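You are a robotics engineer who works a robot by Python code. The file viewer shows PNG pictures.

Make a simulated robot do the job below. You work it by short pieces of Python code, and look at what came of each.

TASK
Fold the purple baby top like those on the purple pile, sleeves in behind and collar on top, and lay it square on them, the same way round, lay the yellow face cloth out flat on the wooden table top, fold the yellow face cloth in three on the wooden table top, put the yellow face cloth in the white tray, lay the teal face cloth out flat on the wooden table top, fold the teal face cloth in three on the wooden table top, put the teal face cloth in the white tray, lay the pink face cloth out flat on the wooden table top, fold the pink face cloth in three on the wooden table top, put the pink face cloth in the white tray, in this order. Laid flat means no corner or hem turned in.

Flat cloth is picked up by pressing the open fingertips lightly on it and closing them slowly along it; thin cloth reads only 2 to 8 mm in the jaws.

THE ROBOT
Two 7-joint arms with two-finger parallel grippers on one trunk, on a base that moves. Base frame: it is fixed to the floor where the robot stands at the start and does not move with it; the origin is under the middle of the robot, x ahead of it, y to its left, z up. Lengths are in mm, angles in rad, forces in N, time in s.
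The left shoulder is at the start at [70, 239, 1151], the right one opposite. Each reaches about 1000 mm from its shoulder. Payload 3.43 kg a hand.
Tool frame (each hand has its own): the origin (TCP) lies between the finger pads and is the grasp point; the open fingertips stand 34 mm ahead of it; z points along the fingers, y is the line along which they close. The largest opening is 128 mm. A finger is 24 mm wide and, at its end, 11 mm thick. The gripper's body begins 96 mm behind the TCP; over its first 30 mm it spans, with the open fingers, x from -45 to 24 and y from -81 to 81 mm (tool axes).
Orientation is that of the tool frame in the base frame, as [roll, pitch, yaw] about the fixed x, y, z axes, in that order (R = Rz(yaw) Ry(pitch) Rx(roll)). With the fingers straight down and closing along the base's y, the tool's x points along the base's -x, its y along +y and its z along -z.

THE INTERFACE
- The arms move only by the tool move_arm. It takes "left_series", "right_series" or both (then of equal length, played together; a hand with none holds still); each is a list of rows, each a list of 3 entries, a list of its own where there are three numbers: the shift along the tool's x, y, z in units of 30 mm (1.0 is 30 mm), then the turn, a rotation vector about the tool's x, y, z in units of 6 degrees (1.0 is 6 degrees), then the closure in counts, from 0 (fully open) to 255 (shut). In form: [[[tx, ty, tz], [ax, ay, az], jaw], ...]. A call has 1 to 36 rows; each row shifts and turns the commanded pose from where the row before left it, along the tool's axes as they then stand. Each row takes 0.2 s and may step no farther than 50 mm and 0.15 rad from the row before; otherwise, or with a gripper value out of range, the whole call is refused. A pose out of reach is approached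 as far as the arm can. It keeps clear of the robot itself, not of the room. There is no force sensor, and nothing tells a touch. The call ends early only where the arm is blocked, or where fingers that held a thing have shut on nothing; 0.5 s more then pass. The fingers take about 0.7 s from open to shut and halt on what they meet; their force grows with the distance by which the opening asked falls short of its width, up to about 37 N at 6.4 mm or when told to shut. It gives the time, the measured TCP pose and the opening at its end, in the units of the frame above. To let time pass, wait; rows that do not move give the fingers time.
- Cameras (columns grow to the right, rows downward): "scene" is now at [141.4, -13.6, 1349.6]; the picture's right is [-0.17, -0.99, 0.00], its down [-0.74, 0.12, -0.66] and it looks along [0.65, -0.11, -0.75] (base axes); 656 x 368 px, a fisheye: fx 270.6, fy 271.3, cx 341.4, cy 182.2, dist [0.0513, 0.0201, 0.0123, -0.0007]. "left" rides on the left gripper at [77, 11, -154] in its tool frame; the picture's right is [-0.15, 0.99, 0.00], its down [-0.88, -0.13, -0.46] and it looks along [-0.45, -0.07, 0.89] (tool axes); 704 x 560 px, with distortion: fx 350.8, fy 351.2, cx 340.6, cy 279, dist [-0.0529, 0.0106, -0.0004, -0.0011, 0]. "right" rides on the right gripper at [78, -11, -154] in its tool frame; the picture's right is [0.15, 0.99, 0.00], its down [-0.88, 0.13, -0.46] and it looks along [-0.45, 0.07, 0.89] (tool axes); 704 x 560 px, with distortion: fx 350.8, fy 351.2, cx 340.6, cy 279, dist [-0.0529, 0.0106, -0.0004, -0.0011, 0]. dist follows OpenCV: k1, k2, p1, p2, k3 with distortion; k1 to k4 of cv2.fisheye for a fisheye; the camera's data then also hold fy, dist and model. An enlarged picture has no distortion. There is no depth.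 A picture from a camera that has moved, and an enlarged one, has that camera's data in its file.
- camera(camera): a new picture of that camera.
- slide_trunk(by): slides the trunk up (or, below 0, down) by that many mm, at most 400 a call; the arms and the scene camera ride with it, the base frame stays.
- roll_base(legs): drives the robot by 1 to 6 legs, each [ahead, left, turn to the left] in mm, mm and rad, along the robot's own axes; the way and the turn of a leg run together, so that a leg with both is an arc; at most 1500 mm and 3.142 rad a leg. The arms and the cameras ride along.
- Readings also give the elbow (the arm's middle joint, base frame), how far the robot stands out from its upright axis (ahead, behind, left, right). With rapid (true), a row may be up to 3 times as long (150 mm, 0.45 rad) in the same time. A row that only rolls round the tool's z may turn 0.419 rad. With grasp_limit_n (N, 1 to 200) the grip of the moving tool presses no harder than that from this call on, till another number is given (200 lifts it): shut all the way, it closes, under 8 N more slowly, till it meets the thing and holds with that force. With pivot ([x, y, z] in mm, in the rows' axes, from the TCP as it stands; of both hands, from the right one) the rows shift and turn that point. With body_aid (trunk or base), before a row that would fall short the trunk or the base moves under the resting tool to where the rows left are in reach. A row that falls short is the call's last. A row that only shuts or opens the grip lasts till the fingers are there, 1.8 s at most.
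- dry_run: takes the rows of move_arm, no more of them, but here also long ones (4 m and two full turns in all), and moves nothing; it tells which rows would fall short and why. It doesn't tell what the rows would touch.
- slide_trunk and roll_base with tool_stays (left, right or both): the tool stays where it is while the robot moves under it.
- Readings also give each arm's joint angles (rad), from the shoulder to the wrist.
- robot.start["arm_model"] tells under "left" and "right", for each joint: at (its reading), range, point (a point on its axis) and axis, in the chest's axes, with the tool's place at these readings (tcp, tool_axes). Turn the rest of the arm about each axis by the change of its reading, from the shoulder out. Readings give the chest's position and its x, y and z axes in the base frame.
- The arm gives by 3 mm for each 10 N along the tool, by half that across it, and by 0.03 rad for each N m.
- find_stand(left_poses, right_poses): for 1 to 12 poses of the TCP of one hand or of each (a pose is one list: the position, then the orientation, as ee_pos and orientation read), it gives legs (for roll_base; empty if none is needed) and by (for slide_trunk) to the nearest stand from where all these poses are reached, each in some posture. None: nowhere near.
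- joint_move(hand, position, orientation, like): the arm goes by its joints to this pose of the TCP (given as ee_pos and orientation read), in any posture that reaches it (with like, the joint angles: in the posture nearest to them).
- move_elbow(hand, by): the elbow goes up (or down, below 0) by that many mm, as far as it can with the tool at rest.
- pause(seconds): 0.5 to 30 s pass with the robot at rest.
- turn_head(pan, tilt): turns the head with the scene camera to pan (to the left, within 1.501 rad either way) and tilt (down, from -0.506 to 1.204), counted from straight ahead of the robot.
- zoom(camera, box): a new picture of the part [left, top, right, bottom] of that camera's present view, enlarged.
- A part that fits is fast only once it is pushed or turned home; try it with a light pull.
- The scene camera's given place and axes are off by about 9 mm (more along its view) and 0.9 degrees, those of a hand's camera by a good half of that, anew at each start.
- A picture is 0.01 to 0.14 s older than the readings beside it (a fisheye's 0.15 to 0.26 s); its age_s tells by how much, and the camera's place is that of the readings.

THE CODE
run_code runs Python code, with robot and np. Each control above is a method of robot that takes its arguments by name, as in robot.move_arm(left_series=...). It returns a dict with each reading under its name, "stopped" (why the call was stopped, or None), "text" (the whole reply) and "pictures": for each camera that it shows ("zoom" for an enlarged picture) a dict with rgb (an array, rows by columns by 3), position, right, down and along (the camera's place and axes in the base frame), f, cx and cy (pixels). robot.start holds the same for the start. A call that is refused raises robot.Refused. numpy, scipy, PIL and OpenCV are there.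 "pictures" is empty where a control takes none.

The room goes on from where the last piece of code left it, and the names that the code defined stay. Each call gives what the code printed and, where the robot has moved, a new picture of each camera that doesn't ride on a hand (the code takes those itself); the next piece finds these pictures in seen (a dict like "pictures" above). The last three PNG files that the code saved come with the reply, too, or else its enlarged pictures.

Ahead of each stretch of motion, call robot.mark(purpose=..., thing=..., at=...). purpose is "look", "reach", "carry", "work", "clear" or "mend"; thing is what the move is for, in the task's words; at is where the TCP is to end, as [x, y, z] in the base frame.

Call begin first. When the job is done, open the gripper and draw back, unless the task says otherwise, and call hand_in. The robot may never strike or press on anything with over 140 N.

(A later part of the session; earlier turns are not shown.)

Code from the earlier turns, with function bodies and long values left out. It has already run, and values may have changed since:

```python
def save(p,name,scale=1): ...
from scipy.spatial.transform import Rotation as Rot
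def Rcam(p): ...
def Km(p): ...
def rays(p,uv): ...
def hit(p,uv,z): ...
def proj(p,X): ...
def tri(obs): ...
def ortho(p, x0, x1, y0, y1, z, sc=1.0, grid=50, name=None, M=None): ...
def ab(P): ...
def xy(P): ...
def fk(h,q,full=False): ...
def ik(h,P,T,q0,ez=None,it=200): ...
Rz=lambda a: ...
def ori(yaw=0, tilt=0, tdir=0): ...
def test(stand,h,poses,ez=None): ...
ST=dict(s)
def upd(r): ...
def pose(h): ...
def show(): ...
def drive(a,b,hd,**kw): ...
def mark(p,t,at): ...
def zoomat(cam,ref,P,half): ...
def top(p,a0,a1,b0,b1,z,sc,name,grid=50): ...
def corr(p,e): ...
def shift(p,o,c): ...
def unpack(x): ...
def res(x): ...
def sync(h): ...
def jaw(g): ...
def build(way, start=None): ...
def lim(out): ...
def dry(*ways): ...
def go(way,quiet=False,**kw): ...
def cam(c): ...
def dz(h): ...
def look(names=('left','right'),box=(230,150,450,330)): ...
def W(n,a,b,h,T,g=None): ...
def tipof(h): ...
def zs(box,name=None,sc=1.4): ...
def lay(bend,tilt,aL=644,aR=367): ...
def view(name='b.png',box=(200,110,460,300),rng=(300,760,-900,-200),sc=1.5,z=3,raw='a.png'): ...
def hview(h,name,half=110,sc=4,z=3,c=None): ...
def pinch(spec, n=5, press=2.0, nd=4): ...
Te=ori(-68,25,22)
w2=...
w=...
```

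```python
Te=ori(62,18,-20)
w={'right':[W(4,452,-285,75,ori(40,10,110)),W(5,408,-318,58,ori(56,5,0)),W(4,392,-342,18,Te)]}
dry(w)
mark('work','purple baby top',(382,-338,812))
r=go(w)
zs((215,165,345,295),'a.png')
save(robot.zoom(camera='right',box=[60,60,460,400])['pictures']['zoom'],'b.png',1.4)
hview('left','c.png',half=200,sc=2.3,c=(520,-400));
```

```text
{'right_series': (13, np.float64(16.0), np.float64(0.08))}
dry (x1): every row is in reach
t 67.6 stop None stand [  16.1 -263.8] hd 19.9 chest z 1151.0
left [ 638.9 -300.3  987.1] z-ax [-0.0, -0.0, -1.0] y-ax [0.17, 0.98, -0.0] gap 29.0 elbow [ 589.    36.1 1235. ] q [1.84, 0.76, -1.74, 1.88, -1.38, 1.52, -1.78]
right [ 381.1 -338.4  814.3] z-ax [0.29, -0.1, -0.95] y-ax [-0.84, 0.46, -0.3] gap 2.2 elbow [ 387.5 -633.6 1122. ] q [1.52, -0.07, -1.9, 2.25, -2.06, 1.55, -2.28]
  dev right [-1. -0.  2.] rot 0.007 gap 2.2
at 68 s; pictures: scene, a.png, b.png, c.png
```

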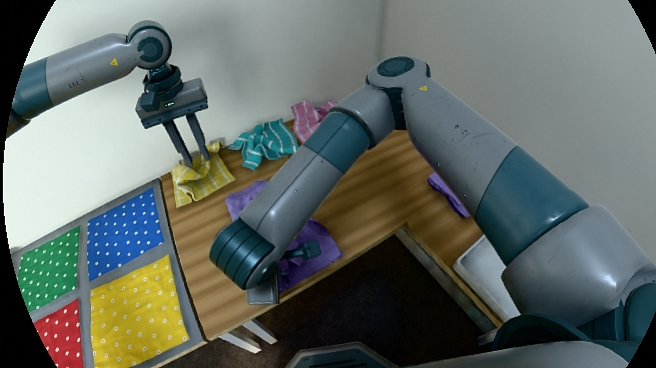

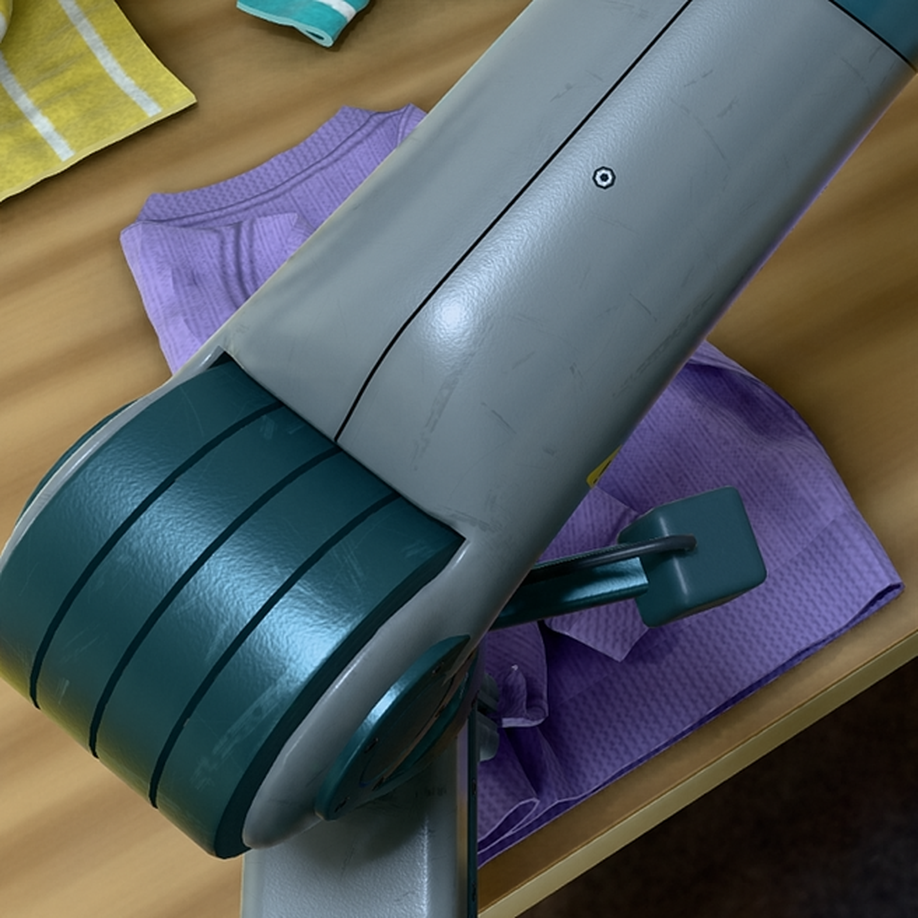

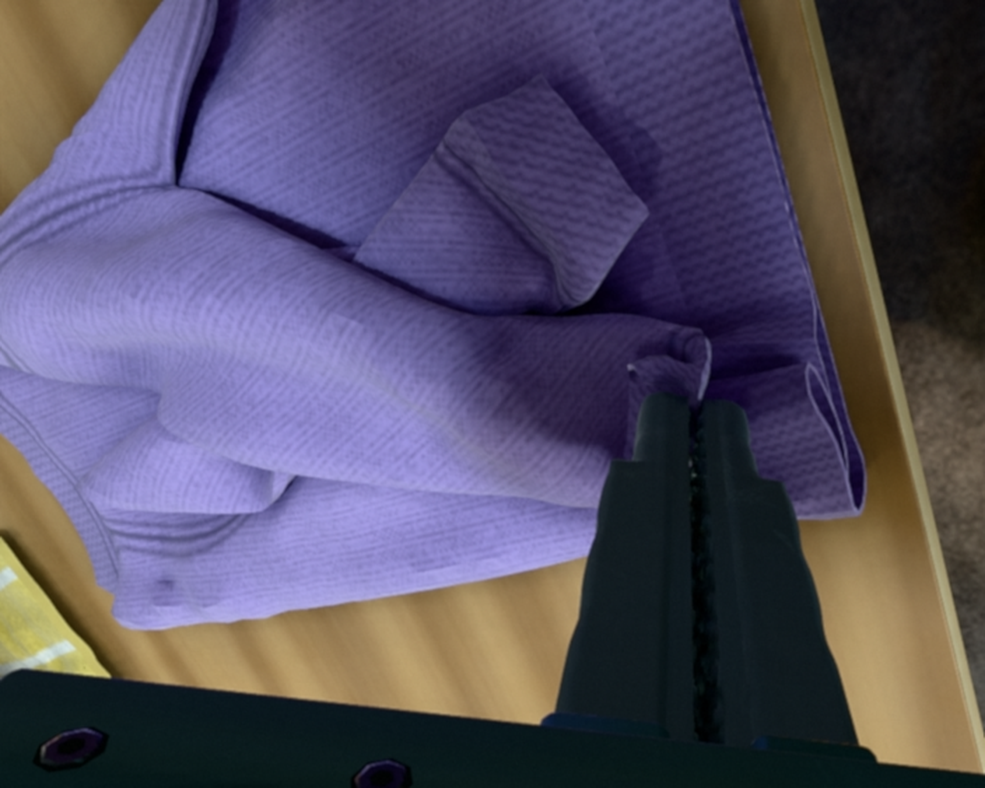

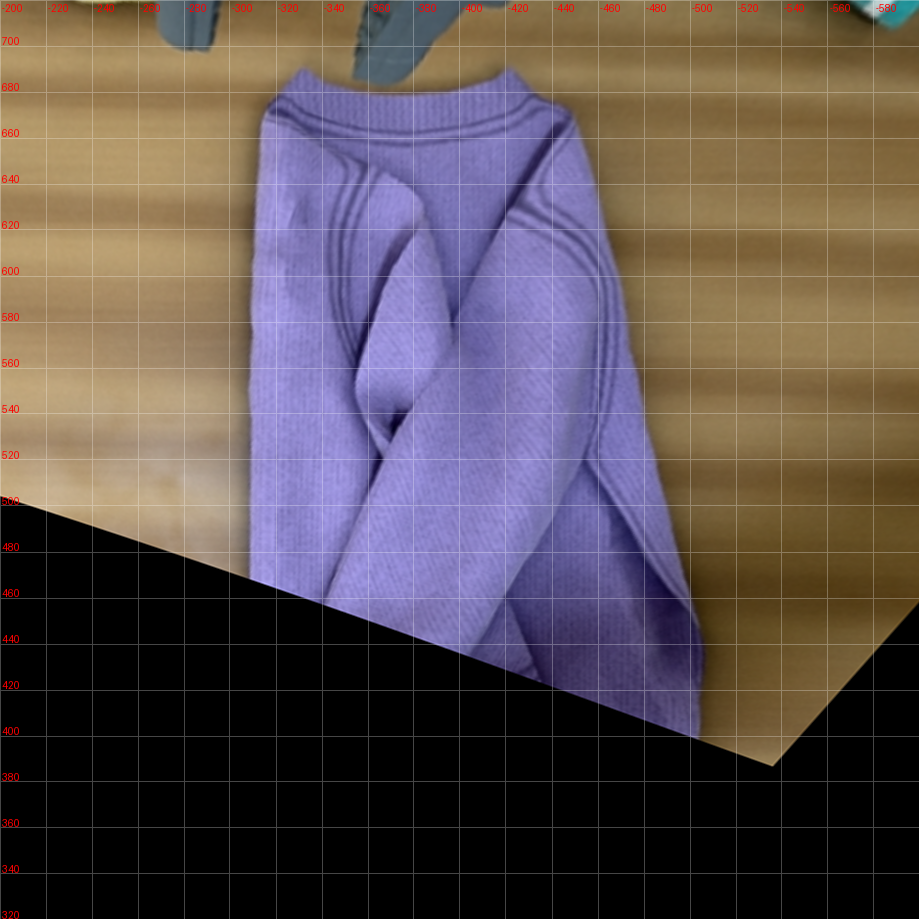

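```python
w={'right':[W(2,391,-342,20,Te,14),W(3,376,-338,48,Te,20),W(4,385,-400,90,ori(38,8,-20),26),W(6,395,-494,55,ori(3),28)]}
mark('reach','purple baby top',(395,-494,794))
r=go(w)
zt=view(box=(215,160,355,300),rng=(320,720,-600,-220),sc=2.3)
hview('right','c.png',half=130,sc=3.5,c=(440,-440));
```

```text
t 71.7 stop None stand [  16.1 -263.8] hd 19.9 chest z 1151.0
left [ 638.8 -300.5  987.2] z-ax [-0.0, -0.0, -1.0] y-ax [0.17, 0.98, -0.0] gap 29.0 elbow [ 589.    36.1 1234. ] q [1.84, 0.76, -1.74, 1.88, -1.38, 1.52, -1.78]
right [ 394.4 -494.6  851.9] z-ax [-0.0, 0.01, -1.0] y-ax [-0.05, 1.0, 0.01] gap 29.0 elbow [ 277.9 -812.5 1117. ] q [1.49, 0.43, -1.67, 2.19, -1.7, 1.5, -1.87]
  dev right [-0.6 -0.6  0.9] rot 0.007 gap 29.0
at 72 s; pictures: scene, a.png, b.png, c.png
```

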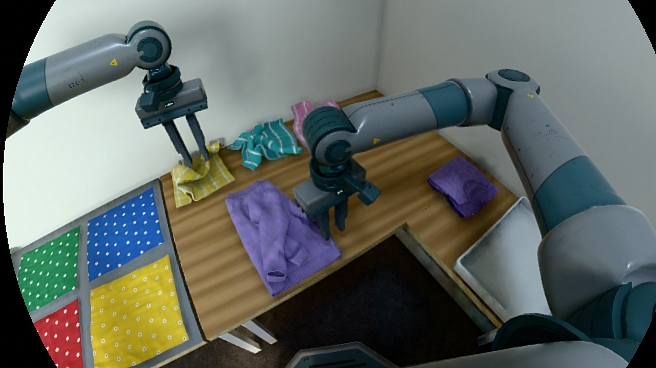

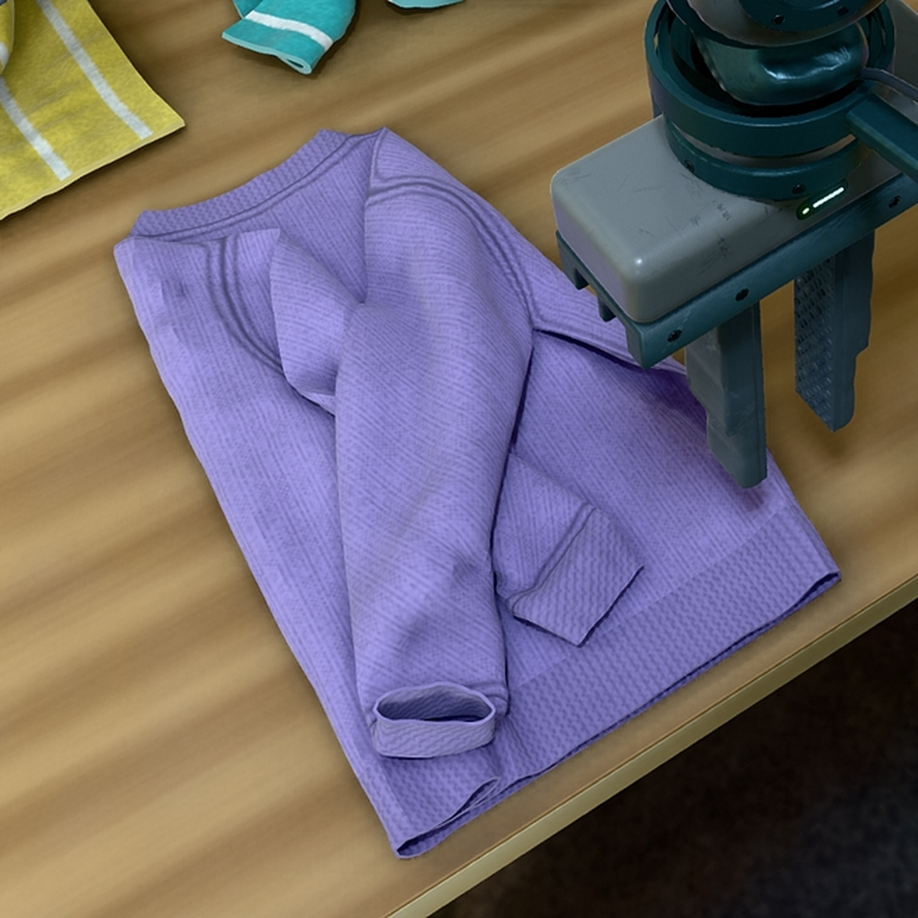

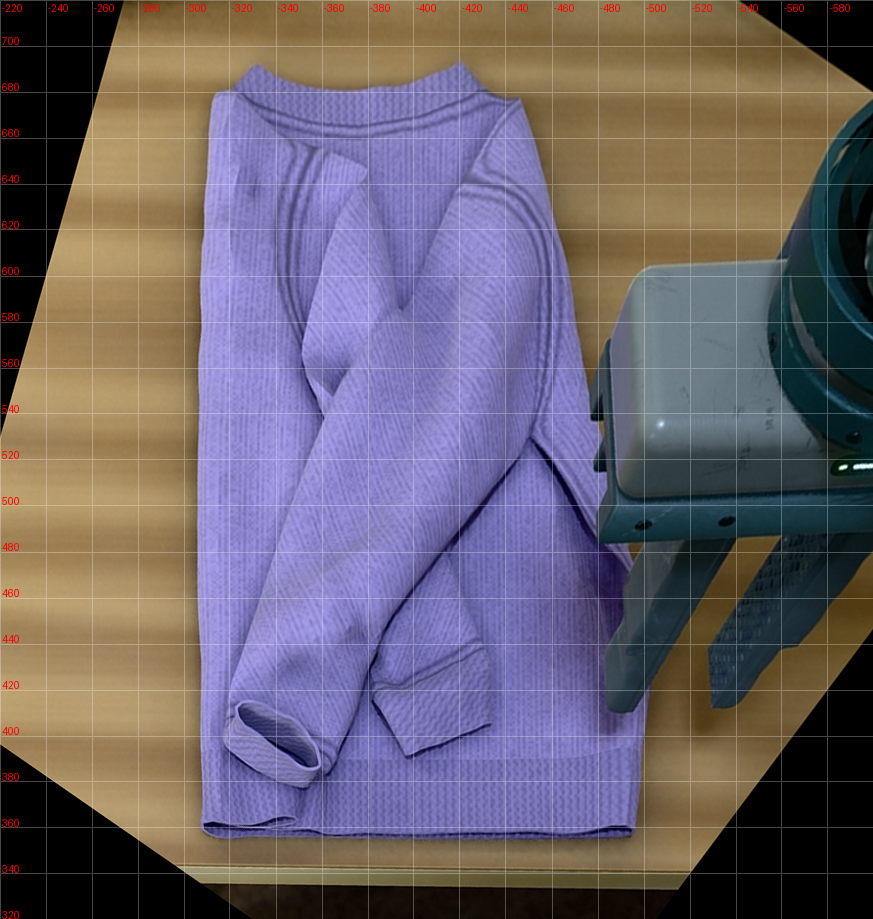

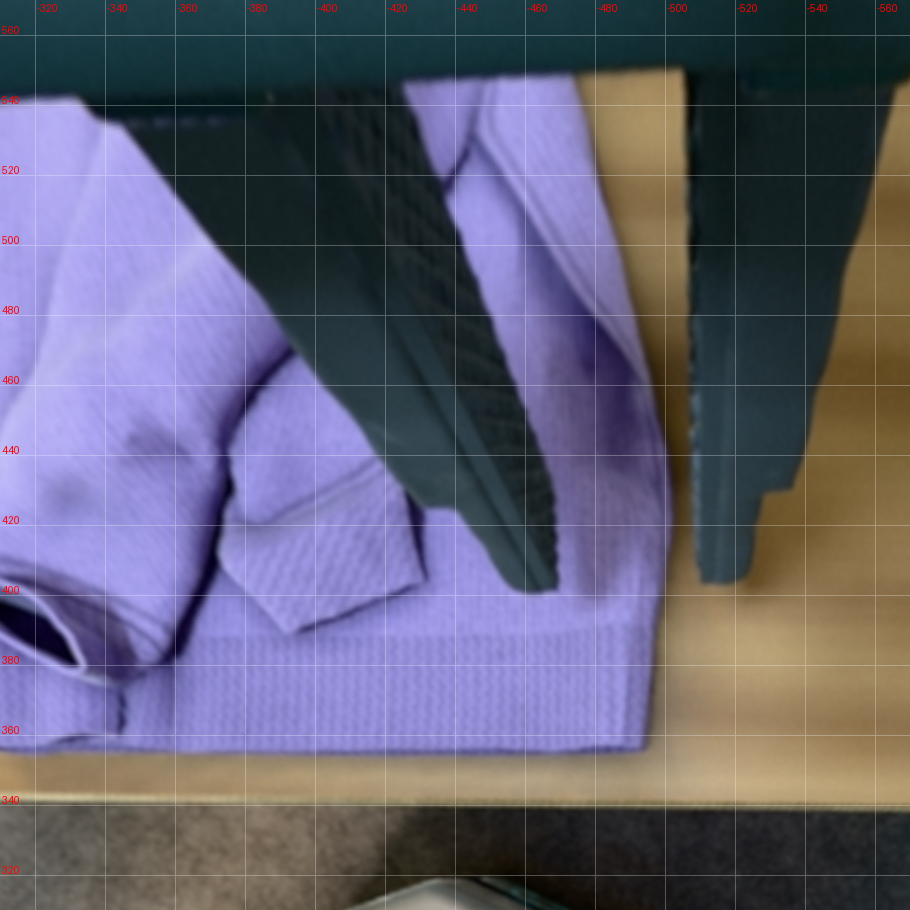

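```python
T3=ori(3)
w={'right':[W(4,402,-493,-0.8,T3),W(5,402,-481,-1.6,T3,0),W(1,402,-480.5,-1.6,T3,0)]}
r=go(w,quiet=True)
save(robot.zoom(camera='right',box=[200,120,480,350])['pictures']['zoom'],'c.png')
zs((260,190,355,285),'a.png',1.2);
```

```text
dev right [-0.3 -0.5  2.4] rot 0.003 gap 2.6
at 74 s; pictures: scene, c.png, a.png
```

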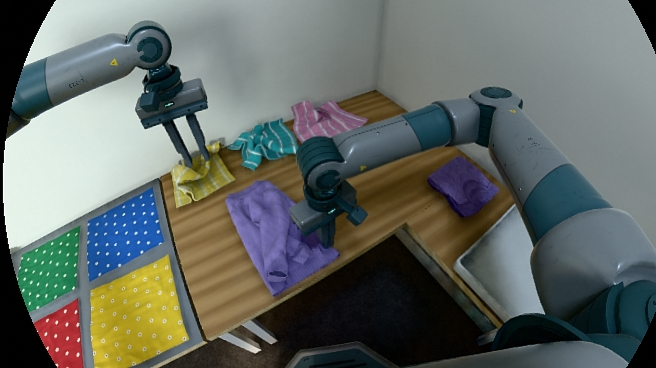

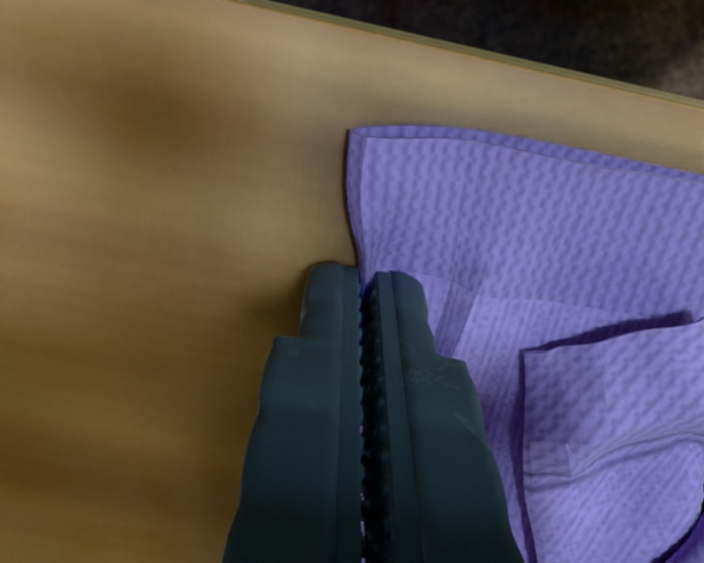

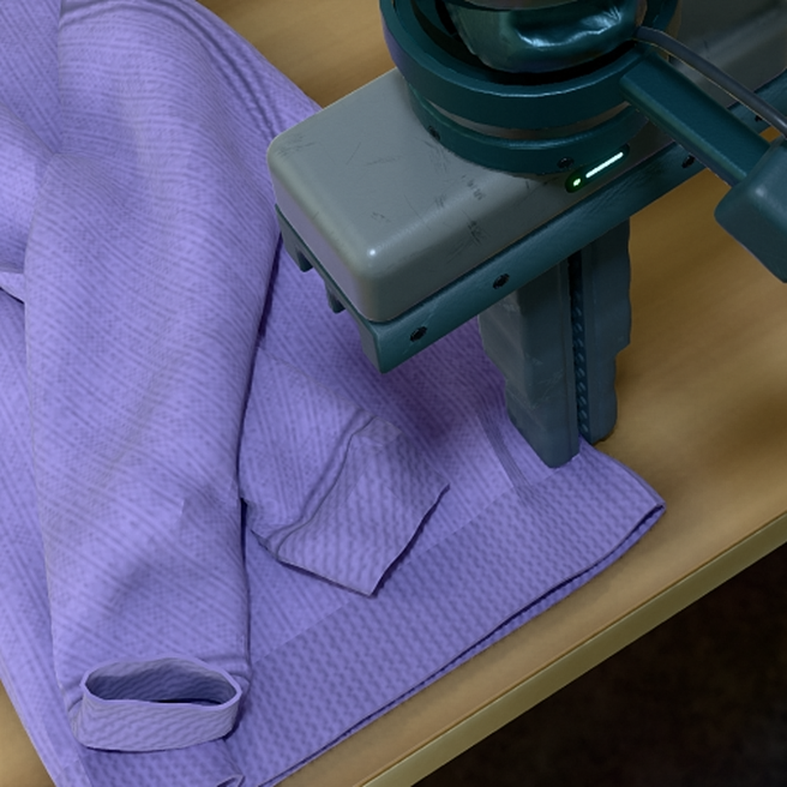

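```python
Te=ori(3,45,-87)
w={'right':[W(4,402,-471,24,ori(3,18,-87)),W(5,402,-448,20,Te)]}
dry(w)
mark('work','purple baby top',(402,-424,806))
r=go(w)
save(robot.zoom(camera='right',box=[200,120,480,350])['pictures']['zoom'],'c.png')
zt=view(box=(215,160,355,300),rng=(320,720,-600,-220),sc=2.3)
```

```text
{'right_series': (9, np.float64(9.5), np.float64(0.115))}
dry (x1): every row is in reach
t 76.2 stop None stand [  16.1 -263.8] hd 19.8 chest z 1153.8
left [ 638.9 -300.3  987.1] z-ax [-0.0, -0.0, -1.0] y-ax [0.17, 0.98, -0.0] gap 29.0 elbow [ 589.7   35.4 1236. ] q [1.84, 0.76, -1.74, 1.88, -1.39, 1.52, -1.78]
right [ 400.3 -423.8  808. ] z-ax [0.04, -0.71, -0.71] y-ax [-0.04, 0.7, -0.71] gap 2.6 elbow [ 405.9 -543.1 1156. ] q [1.62, -0.29, -2.12, 1.87, -1.62, 1.8, -1.46]
  dev right [-0.4  0.2  2. ] rot 0.003 gap 2.6
at 76 s; pictures: scene, c.png, a.png, b.png
```

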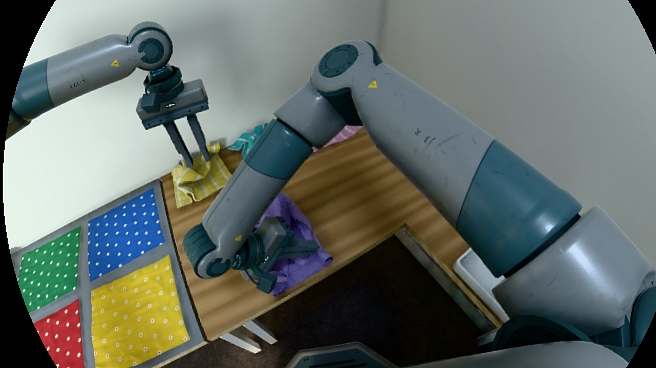

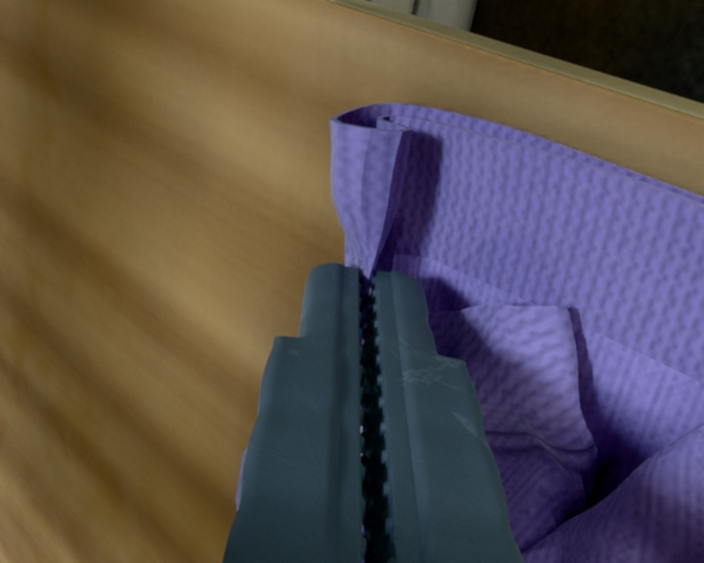

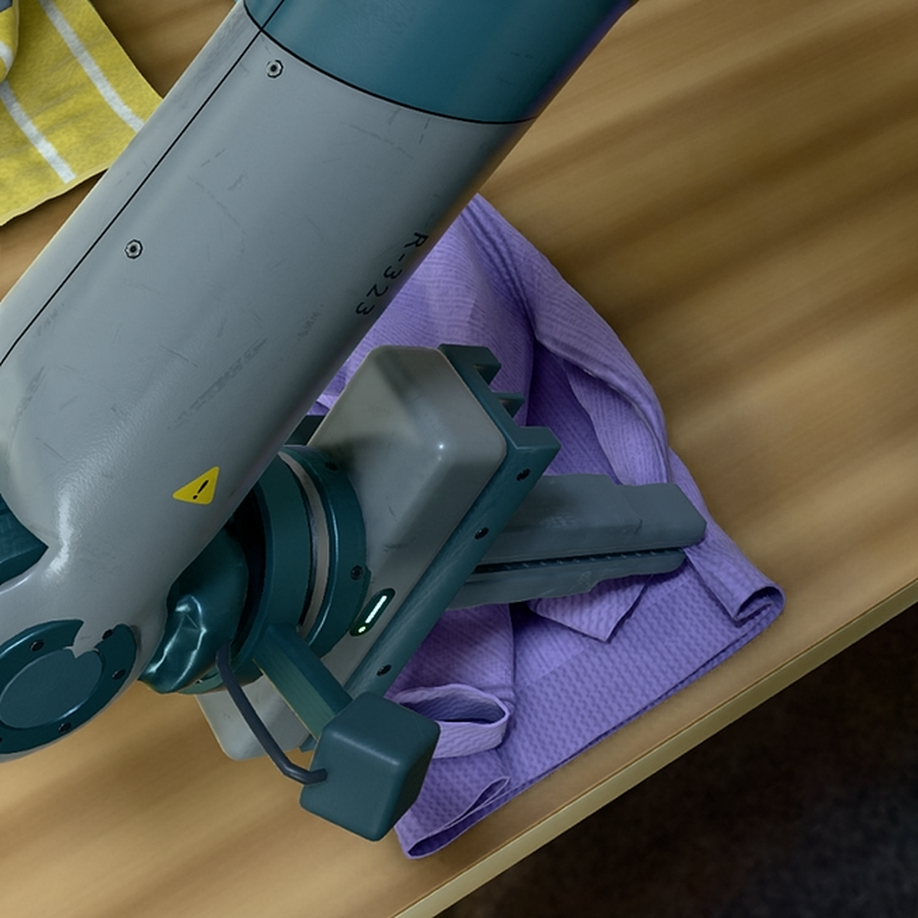

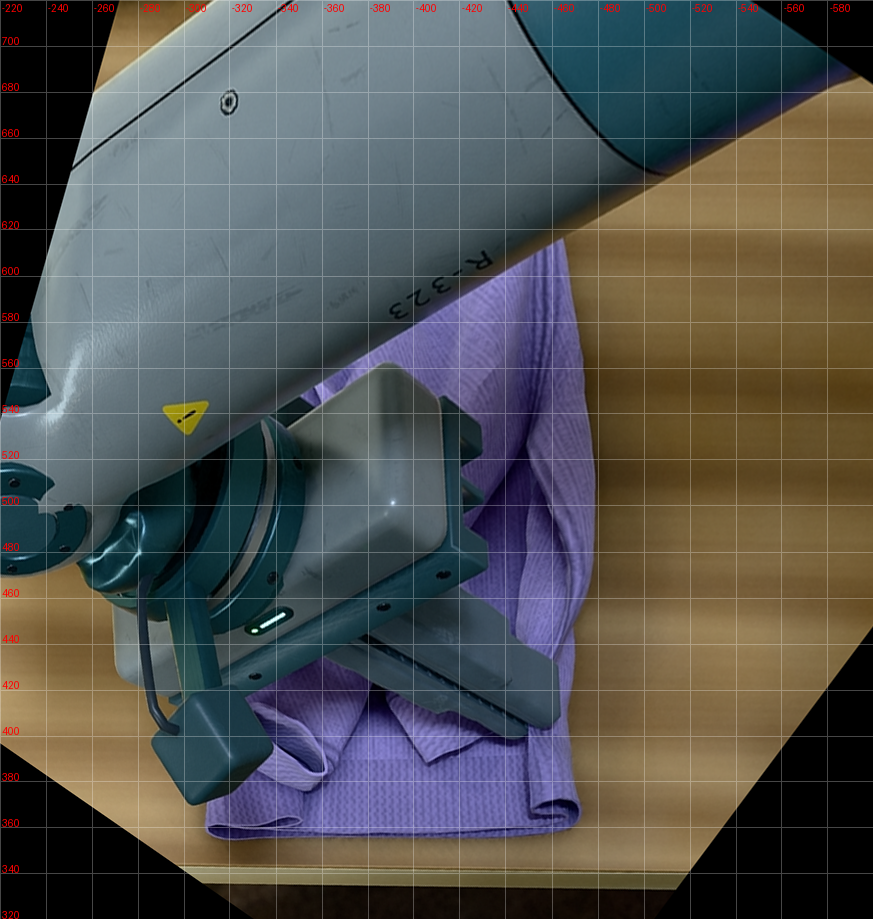

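```python
w={'right':[W(2,402,-438,16,Te),W(2,402,-437,19,Te,12),W(3,402,-415,36,Te,16),W(4,410,-420,85,ori(-8,25,-87),24),W(5,470,-540,120,ori(-35,5,-87),34)]}
dry(w)
mark('clear','purple baby top',(470,-537,916))
r=go(w)
zt=view(box=(215,160,355,300),rng=(320,720,-600,-220),sc=2.3)
def ori2(yaw,lean,tau):
    # lean: wrist toward +b (deg); tau: fingers point toward +a (deg)
    return Rot.from_euler('y',-tau,degrees=True).as_matrix()@Rot.from_euler('x',-lean,degrees=True).as_matrix()@Rz(yaw)@np.diag([-1.,1,-1])
print(np.round(ori2(90,22,0)[:,2],2).tolist(),np.round(ori2(90,0,30)[:,2],2).tolist())
def tst(stand,h,ws,ez=None): test(stand,h,[(w_[1],w_[2]) for w_ in ws],ez)
for st in[(16,-264,20,1151),(-60,-250,30,1200)]:
    print(st)
    tst(st,'left',[W(0,660,-329,4,ori2(90,22,0)),W(0,520,-329,130,ori2(90,22,15)),W(0,390,-329,25,ori2(90,22,30))])
    tst(st,'right',[W(0,655,-437,4,ori2(-90,-22,0)),W(0,520,-437,130,ori2(-90,-22,15)),W(0,390,-437,25,ori2(-90,-22,30))])
```

```text
{'right_series': (16, np.float64(39.9), np.float64(0.142))}
dry (x1): every row is in reach
t 80.1 stop None stand [  16.1 -263.8] hd 19.9 chest z 1153.8
left [ 638.7 -300.4  987.2] z-ax [-0.0, -0.0, -1.0] y-ax [0.17, 0.98, -0.0] gap 29.0 elbow [ 589.7   36.8 1236. ] q [1.84, 0.76, -1.74, 1.88, -1.39, 1.52, -1.78]
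right [ 469.  -537.7  917.4] z-ax [0.0, -0.08, -1.0] y-ax [0.58, 0.82, -0.07] gap 33.9 elbow [ 287.1 -801.9 1199. ] q [1.69, 0.39, -1.72, 1.96, -1.55, 1.51, -1.41]
  dev right [-0.9 -0.6  1.5] rot 0.003 gap 33.9
[0.0, -0.37, -0.93] [0.5, 0.0, -0.87]
(16, -264, 20, 1151)
left [ 660.  -316.3  797.5] err 0 0.00 elbow [ 582.7   73.9 1148.2] [ 1.6  0.9 -2.   1.8 -1.6  0.8 -0.2]
left [ 511.8 -316.3  922.5] err 10 0.02 elbow [ 576.2   77.2 1216.4] [ 1.8  0.9 -2.   2.5 -2.1  1.1  0.6]
left [ 374.2 -316.3  814.3] err 110 0.31 elbow [ 594.4 -118.7 1044.2] [ 1.3  0.4 -2.2  2.5 -2.8  1.9  1.2]
right [ 655.  -449.7  797.5] err 0 0.00 elbow [ 355.  -690.7 1049.5] [ 1.3  0.1 -1.5  1.1 -1.5  1.3 -1.1]
right [ 511.8 -449.7  922.5] err 0 0.00 elbow [ 272.3 -821.7 1110.6] [ 1.5  0.4 -1.5  2.  -1.7  1.2 -0.5]
right [ 374.2 -449.7  814.3] err 0 0.00 elbow [ 172.2 -863.5 1000.2] [ 1.1  0.7 -1.7  2.5 -2.5  1.1 -0.2]
(-60, -250, 30, 1200)
left [ 660.  -316.3  797.5] err 0 0.00 elbow [ 490.6   32.1 1150.9] [ 1.5  0.5 -1.9  1.3 -1.3  0.8 -0.6]
left [ 511.8 -316.3  922.5] err 0 0.00 elbow [ 476.7   81.  1270.1] [ 1.8  0.6 -2.1  2.1 -2.   0.9  0.4]
left [ 374.2 -316.3  814.3] err 0 0.00 elbow [ 488.9   -0.  1115. ] [ 1.4  0.4 -2.2  2.4 -2.8  1.5  0.9]
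right [ 655.  -449.7  797.5] err 0 0.00 elbow [ 336.3 -632.  1079.8] [ 1.3  0.1 -1.5  0.8 -1.4  1.3 -1.3]
right [ 511.8 -449.7  922.5] err 0 0.00 elbow [ 244.  -802.3 1135.7] [ 1.4  0.6 -1.5  1.9 -1.7  1.1 -0.6]
right [ 374.2 -449.7  814.3] err 0 0.00 elbow [ 138.2 -849.6 1041.2] [ 1.   0.8 -1.6  2.3 -2.5  1.  -0.3]
at 80 s; pictures: scene, a.png, b.png
```

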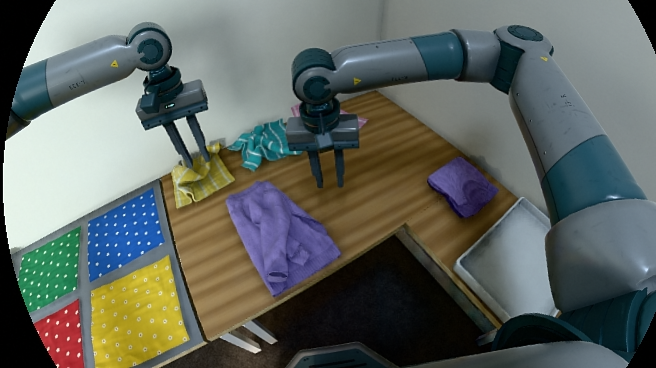

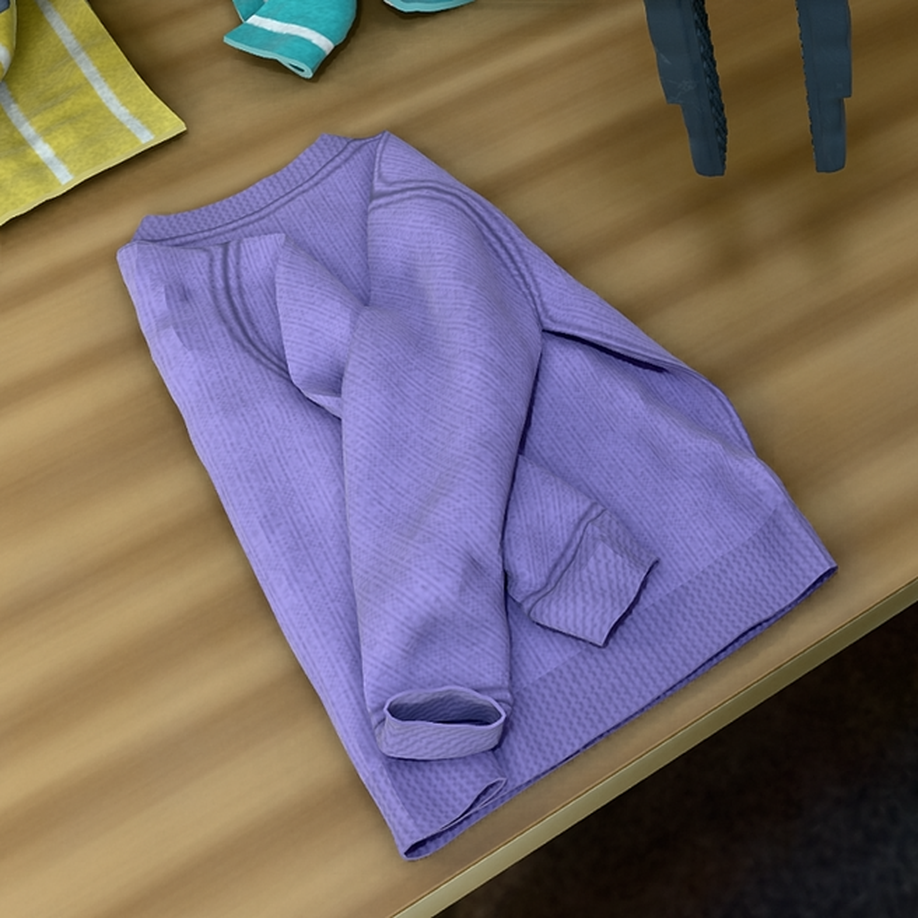

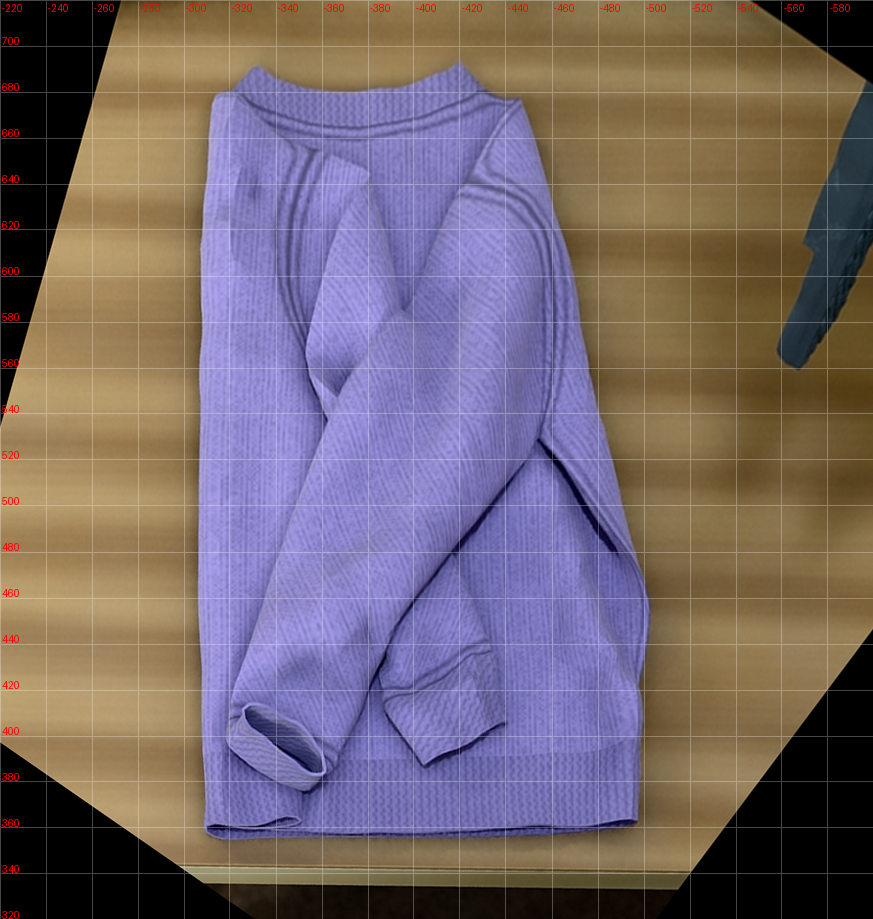

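```python
T0=ori(0)
w={'right':[W(5,441,-497,45,T0,30),W(4,441,-494,-0.5,T0),W(4,441,-484,-1.2,T0,0),W(1,441,-483.5,-1.2,T0,0)]}
mark('mend','purple baby top',(441,-484,795))
r=go(w,quiet=True)
save(robot.zoom(camera='right',box=[200,120,480,350])['pictures']['zoom'],'c.png')
if ST['right_finger_gap']>1.5:
    Te=ori(0,45,-90)
    w={'right':[W(4,441,-466,32,ori(0,18,-90)),W(6,440,-420,26,Te)]}
    mark('work','purple baby top',(440,-396,812))
    r=go(w)
    zt=view(box=(215,160,355,300),rng=(320,720,-600,-220),sc=2.3)
    save(robot.zoom(camera='right',box=[150,30,550,350])['pictures']['zoom'],'c.png')
```

```text
Traceback (most recent call last):
  File "code31", line 5, in <module>
    r=go(w,quiet=True)
  File "code12", line 54, in go
    out,ends,_=build(way); r=upd(robot.move_arm(**out,**kw)); CMD.update(ends)
                                 ~~~~~~~~~~~~~~^^^^^^^^^^^^
Refused: row 2 steps farther than a row can; nothing moved
at 80 s; pictures: scene
```

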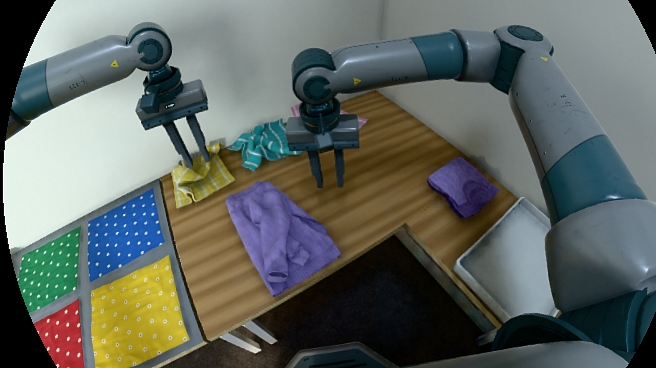

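```python
w={'right':[W(7,441,-497,45,T0,30),W(4,441,-494,-0.5,T0),W(4,441,-484,-1.2,T0,0),W(1,441,-483.5,-1.2,T0,0)]}
mark('mend','purple baby top',(441,-484,795))
r=go(w,quiet=True)
if ST['right_finger_gap']>1.5:
    Te=ori(0,45,-90)
    w={'right':[W(4,441,-466,32,ori(0,18,-90)),W(6,440,-420,26,Te)]}
    mark('work','purple baby top',(440,-396,812))
    r=go(w)
zt=view(box=(215,160,355,300),rng=(320,720,-600,-220),sc=2.3)
save(robot.zoom(camera='right',box=[150,30,550,350])['pictures']['zoom'],'c.png')
```

```text
dev right [-0.  -0.7  1.8] rot 0.007 gap 2.4
t 86.1 stop None stand [  16.1 -263.8] hd 19.8 chest z 1152.0
left [ 638.9 -300.1  987.1] z-ax [-0.0, -0.0, -1.0] y-ax [0.17, 0.98, -0.0] gap 29.0 elbow [ 589.7   35.4 1235. ] q [1.84, 0.76, -1.74, 1.88, -1.39, 1.52, -1.78]
right [ 439.9 -396.8  814. ] z-ax [-0.0, -0.7, -0.71] y-ax [0.0, 0.71, -0.7] gap 2.4 elbow [ 406.6 -532.5 1135. ] q [1.57, -0.31, -2.04, 1.69, -1.63, 1.89, -1.56]
  dev right [-0.1 -0.8  2. ] rot 0.008 gap 2.4
at 86 s; pictures: scene, a.png, b.png, c.png
```

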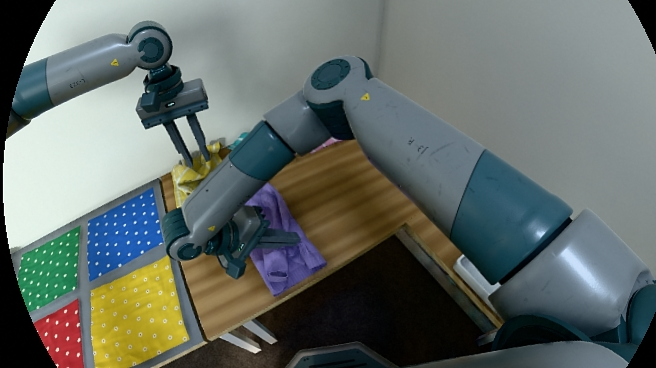

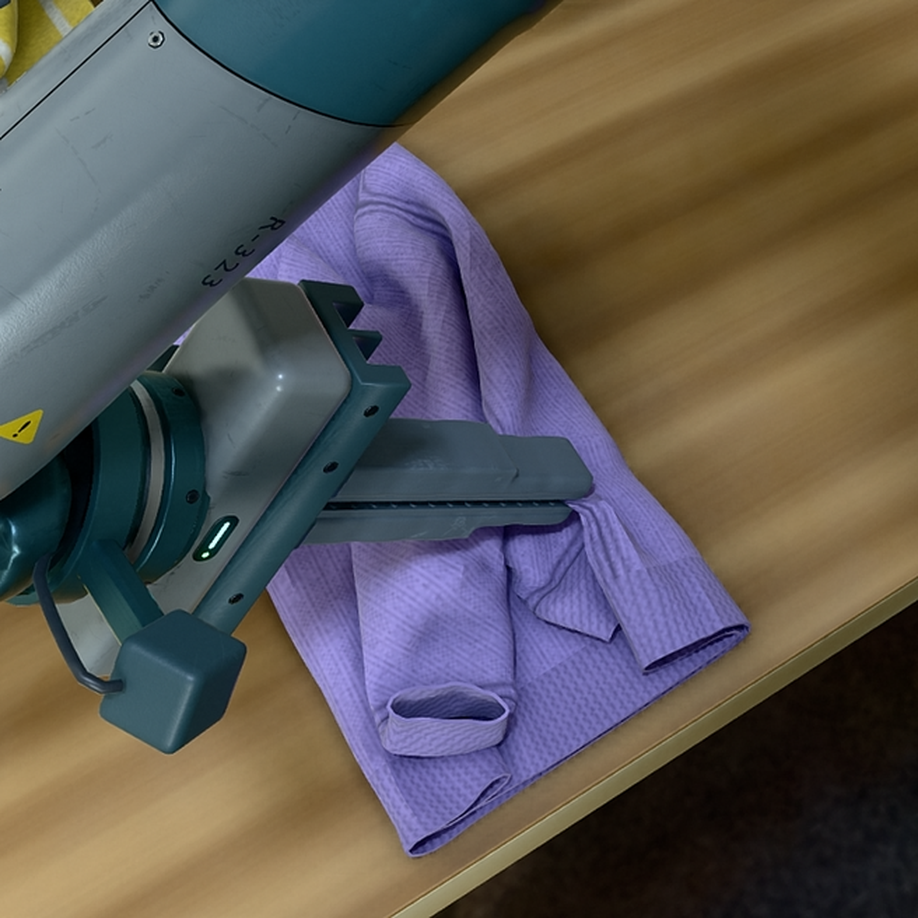

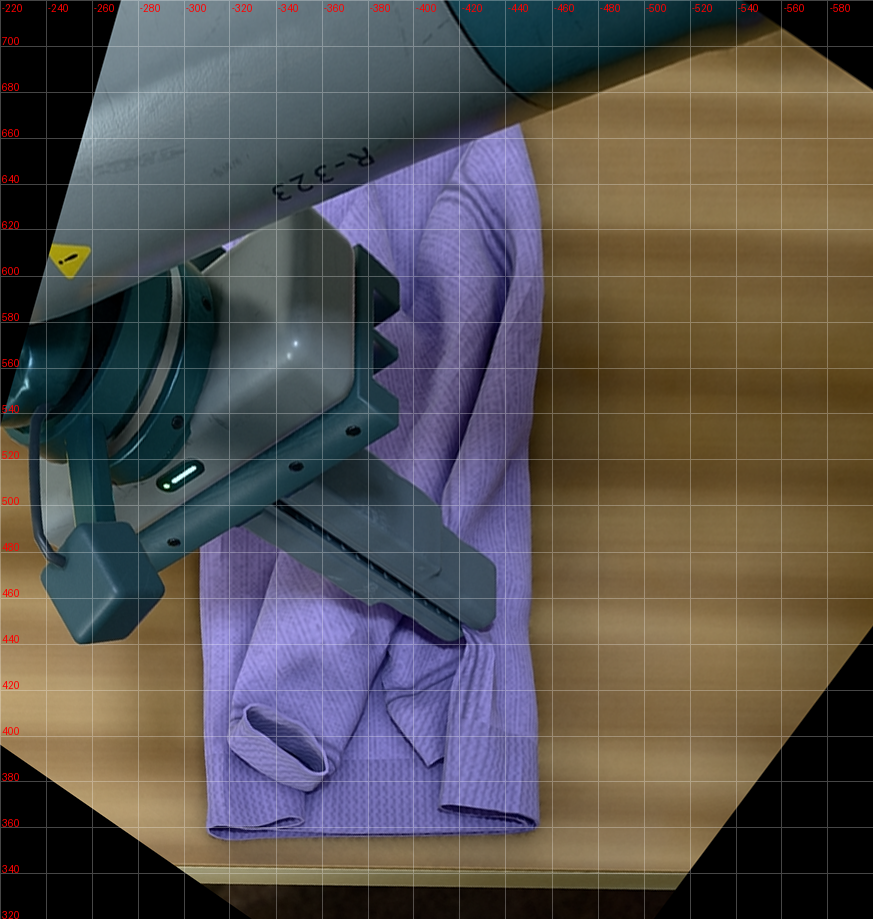

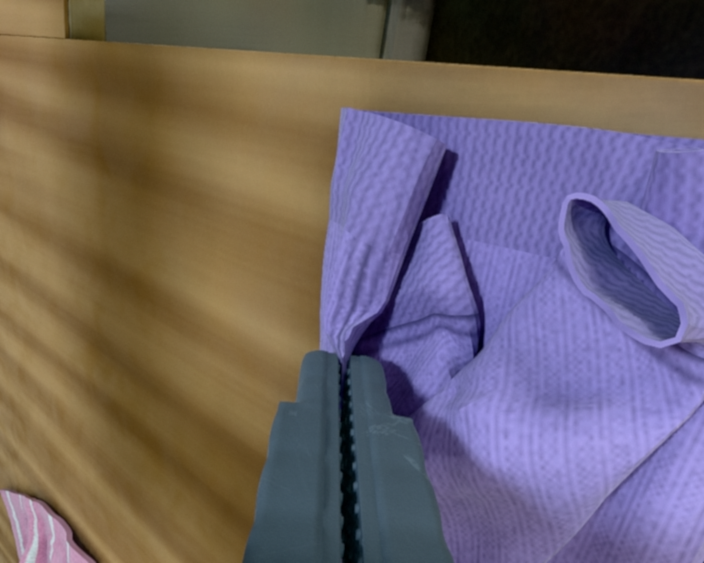

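```python
w={'right':[W(3,440,-429,16,Te),W(3,440,-429,18,Te,11),W(4,440,-408,37,Te,14),W(4,445,-415,90,ori(-8,25,-87),24),W(6,490,-540,120,ori(-35,5,-87),34)]}
print(lim(build(w)[0]))
mark('clear','purple baby top',(490,-537,916))
r=go(w)
zt=view(box=(215,160,355,300),rng=(320,720,-600,-220),sc=2.3)
hview('left','c.png',half=200,sc=2.3,c=(520,-400));
```

```text
{'right_series': (20, np.float64(32.1), np.float64(0.126))}
t 91.1 stop None stand [  16.1 -263.8] hd 19.9 chest z 1151.8
left [ 638.8 -300.4  987.2] z-ax [-0.0, -0.0, -1.0] y-ax [0.17, 0.98, -0.0] gap 29.0 elbow [ 589.    36.1 1236. ] q [1.84, 0.76, -1.75, 1.88, -1.38, 1.52, -1.78]
right [ 489.6 -537.4  917.3] z-ax [0.01, -0.09, -1.0] y-ax [0.57, 0.82, -0.07] gap 34.8 elbow [ 294.9 -794.1 1189. ] q [1.67, 0.37, -1.69, 1.89, -1.56, 1.54, -1.46]
  dev right [-0.2 -0.4  1.4] rot 0.003 gap 34.8
at 91 s; pictures: scene, a.png, b.png, c.png
```

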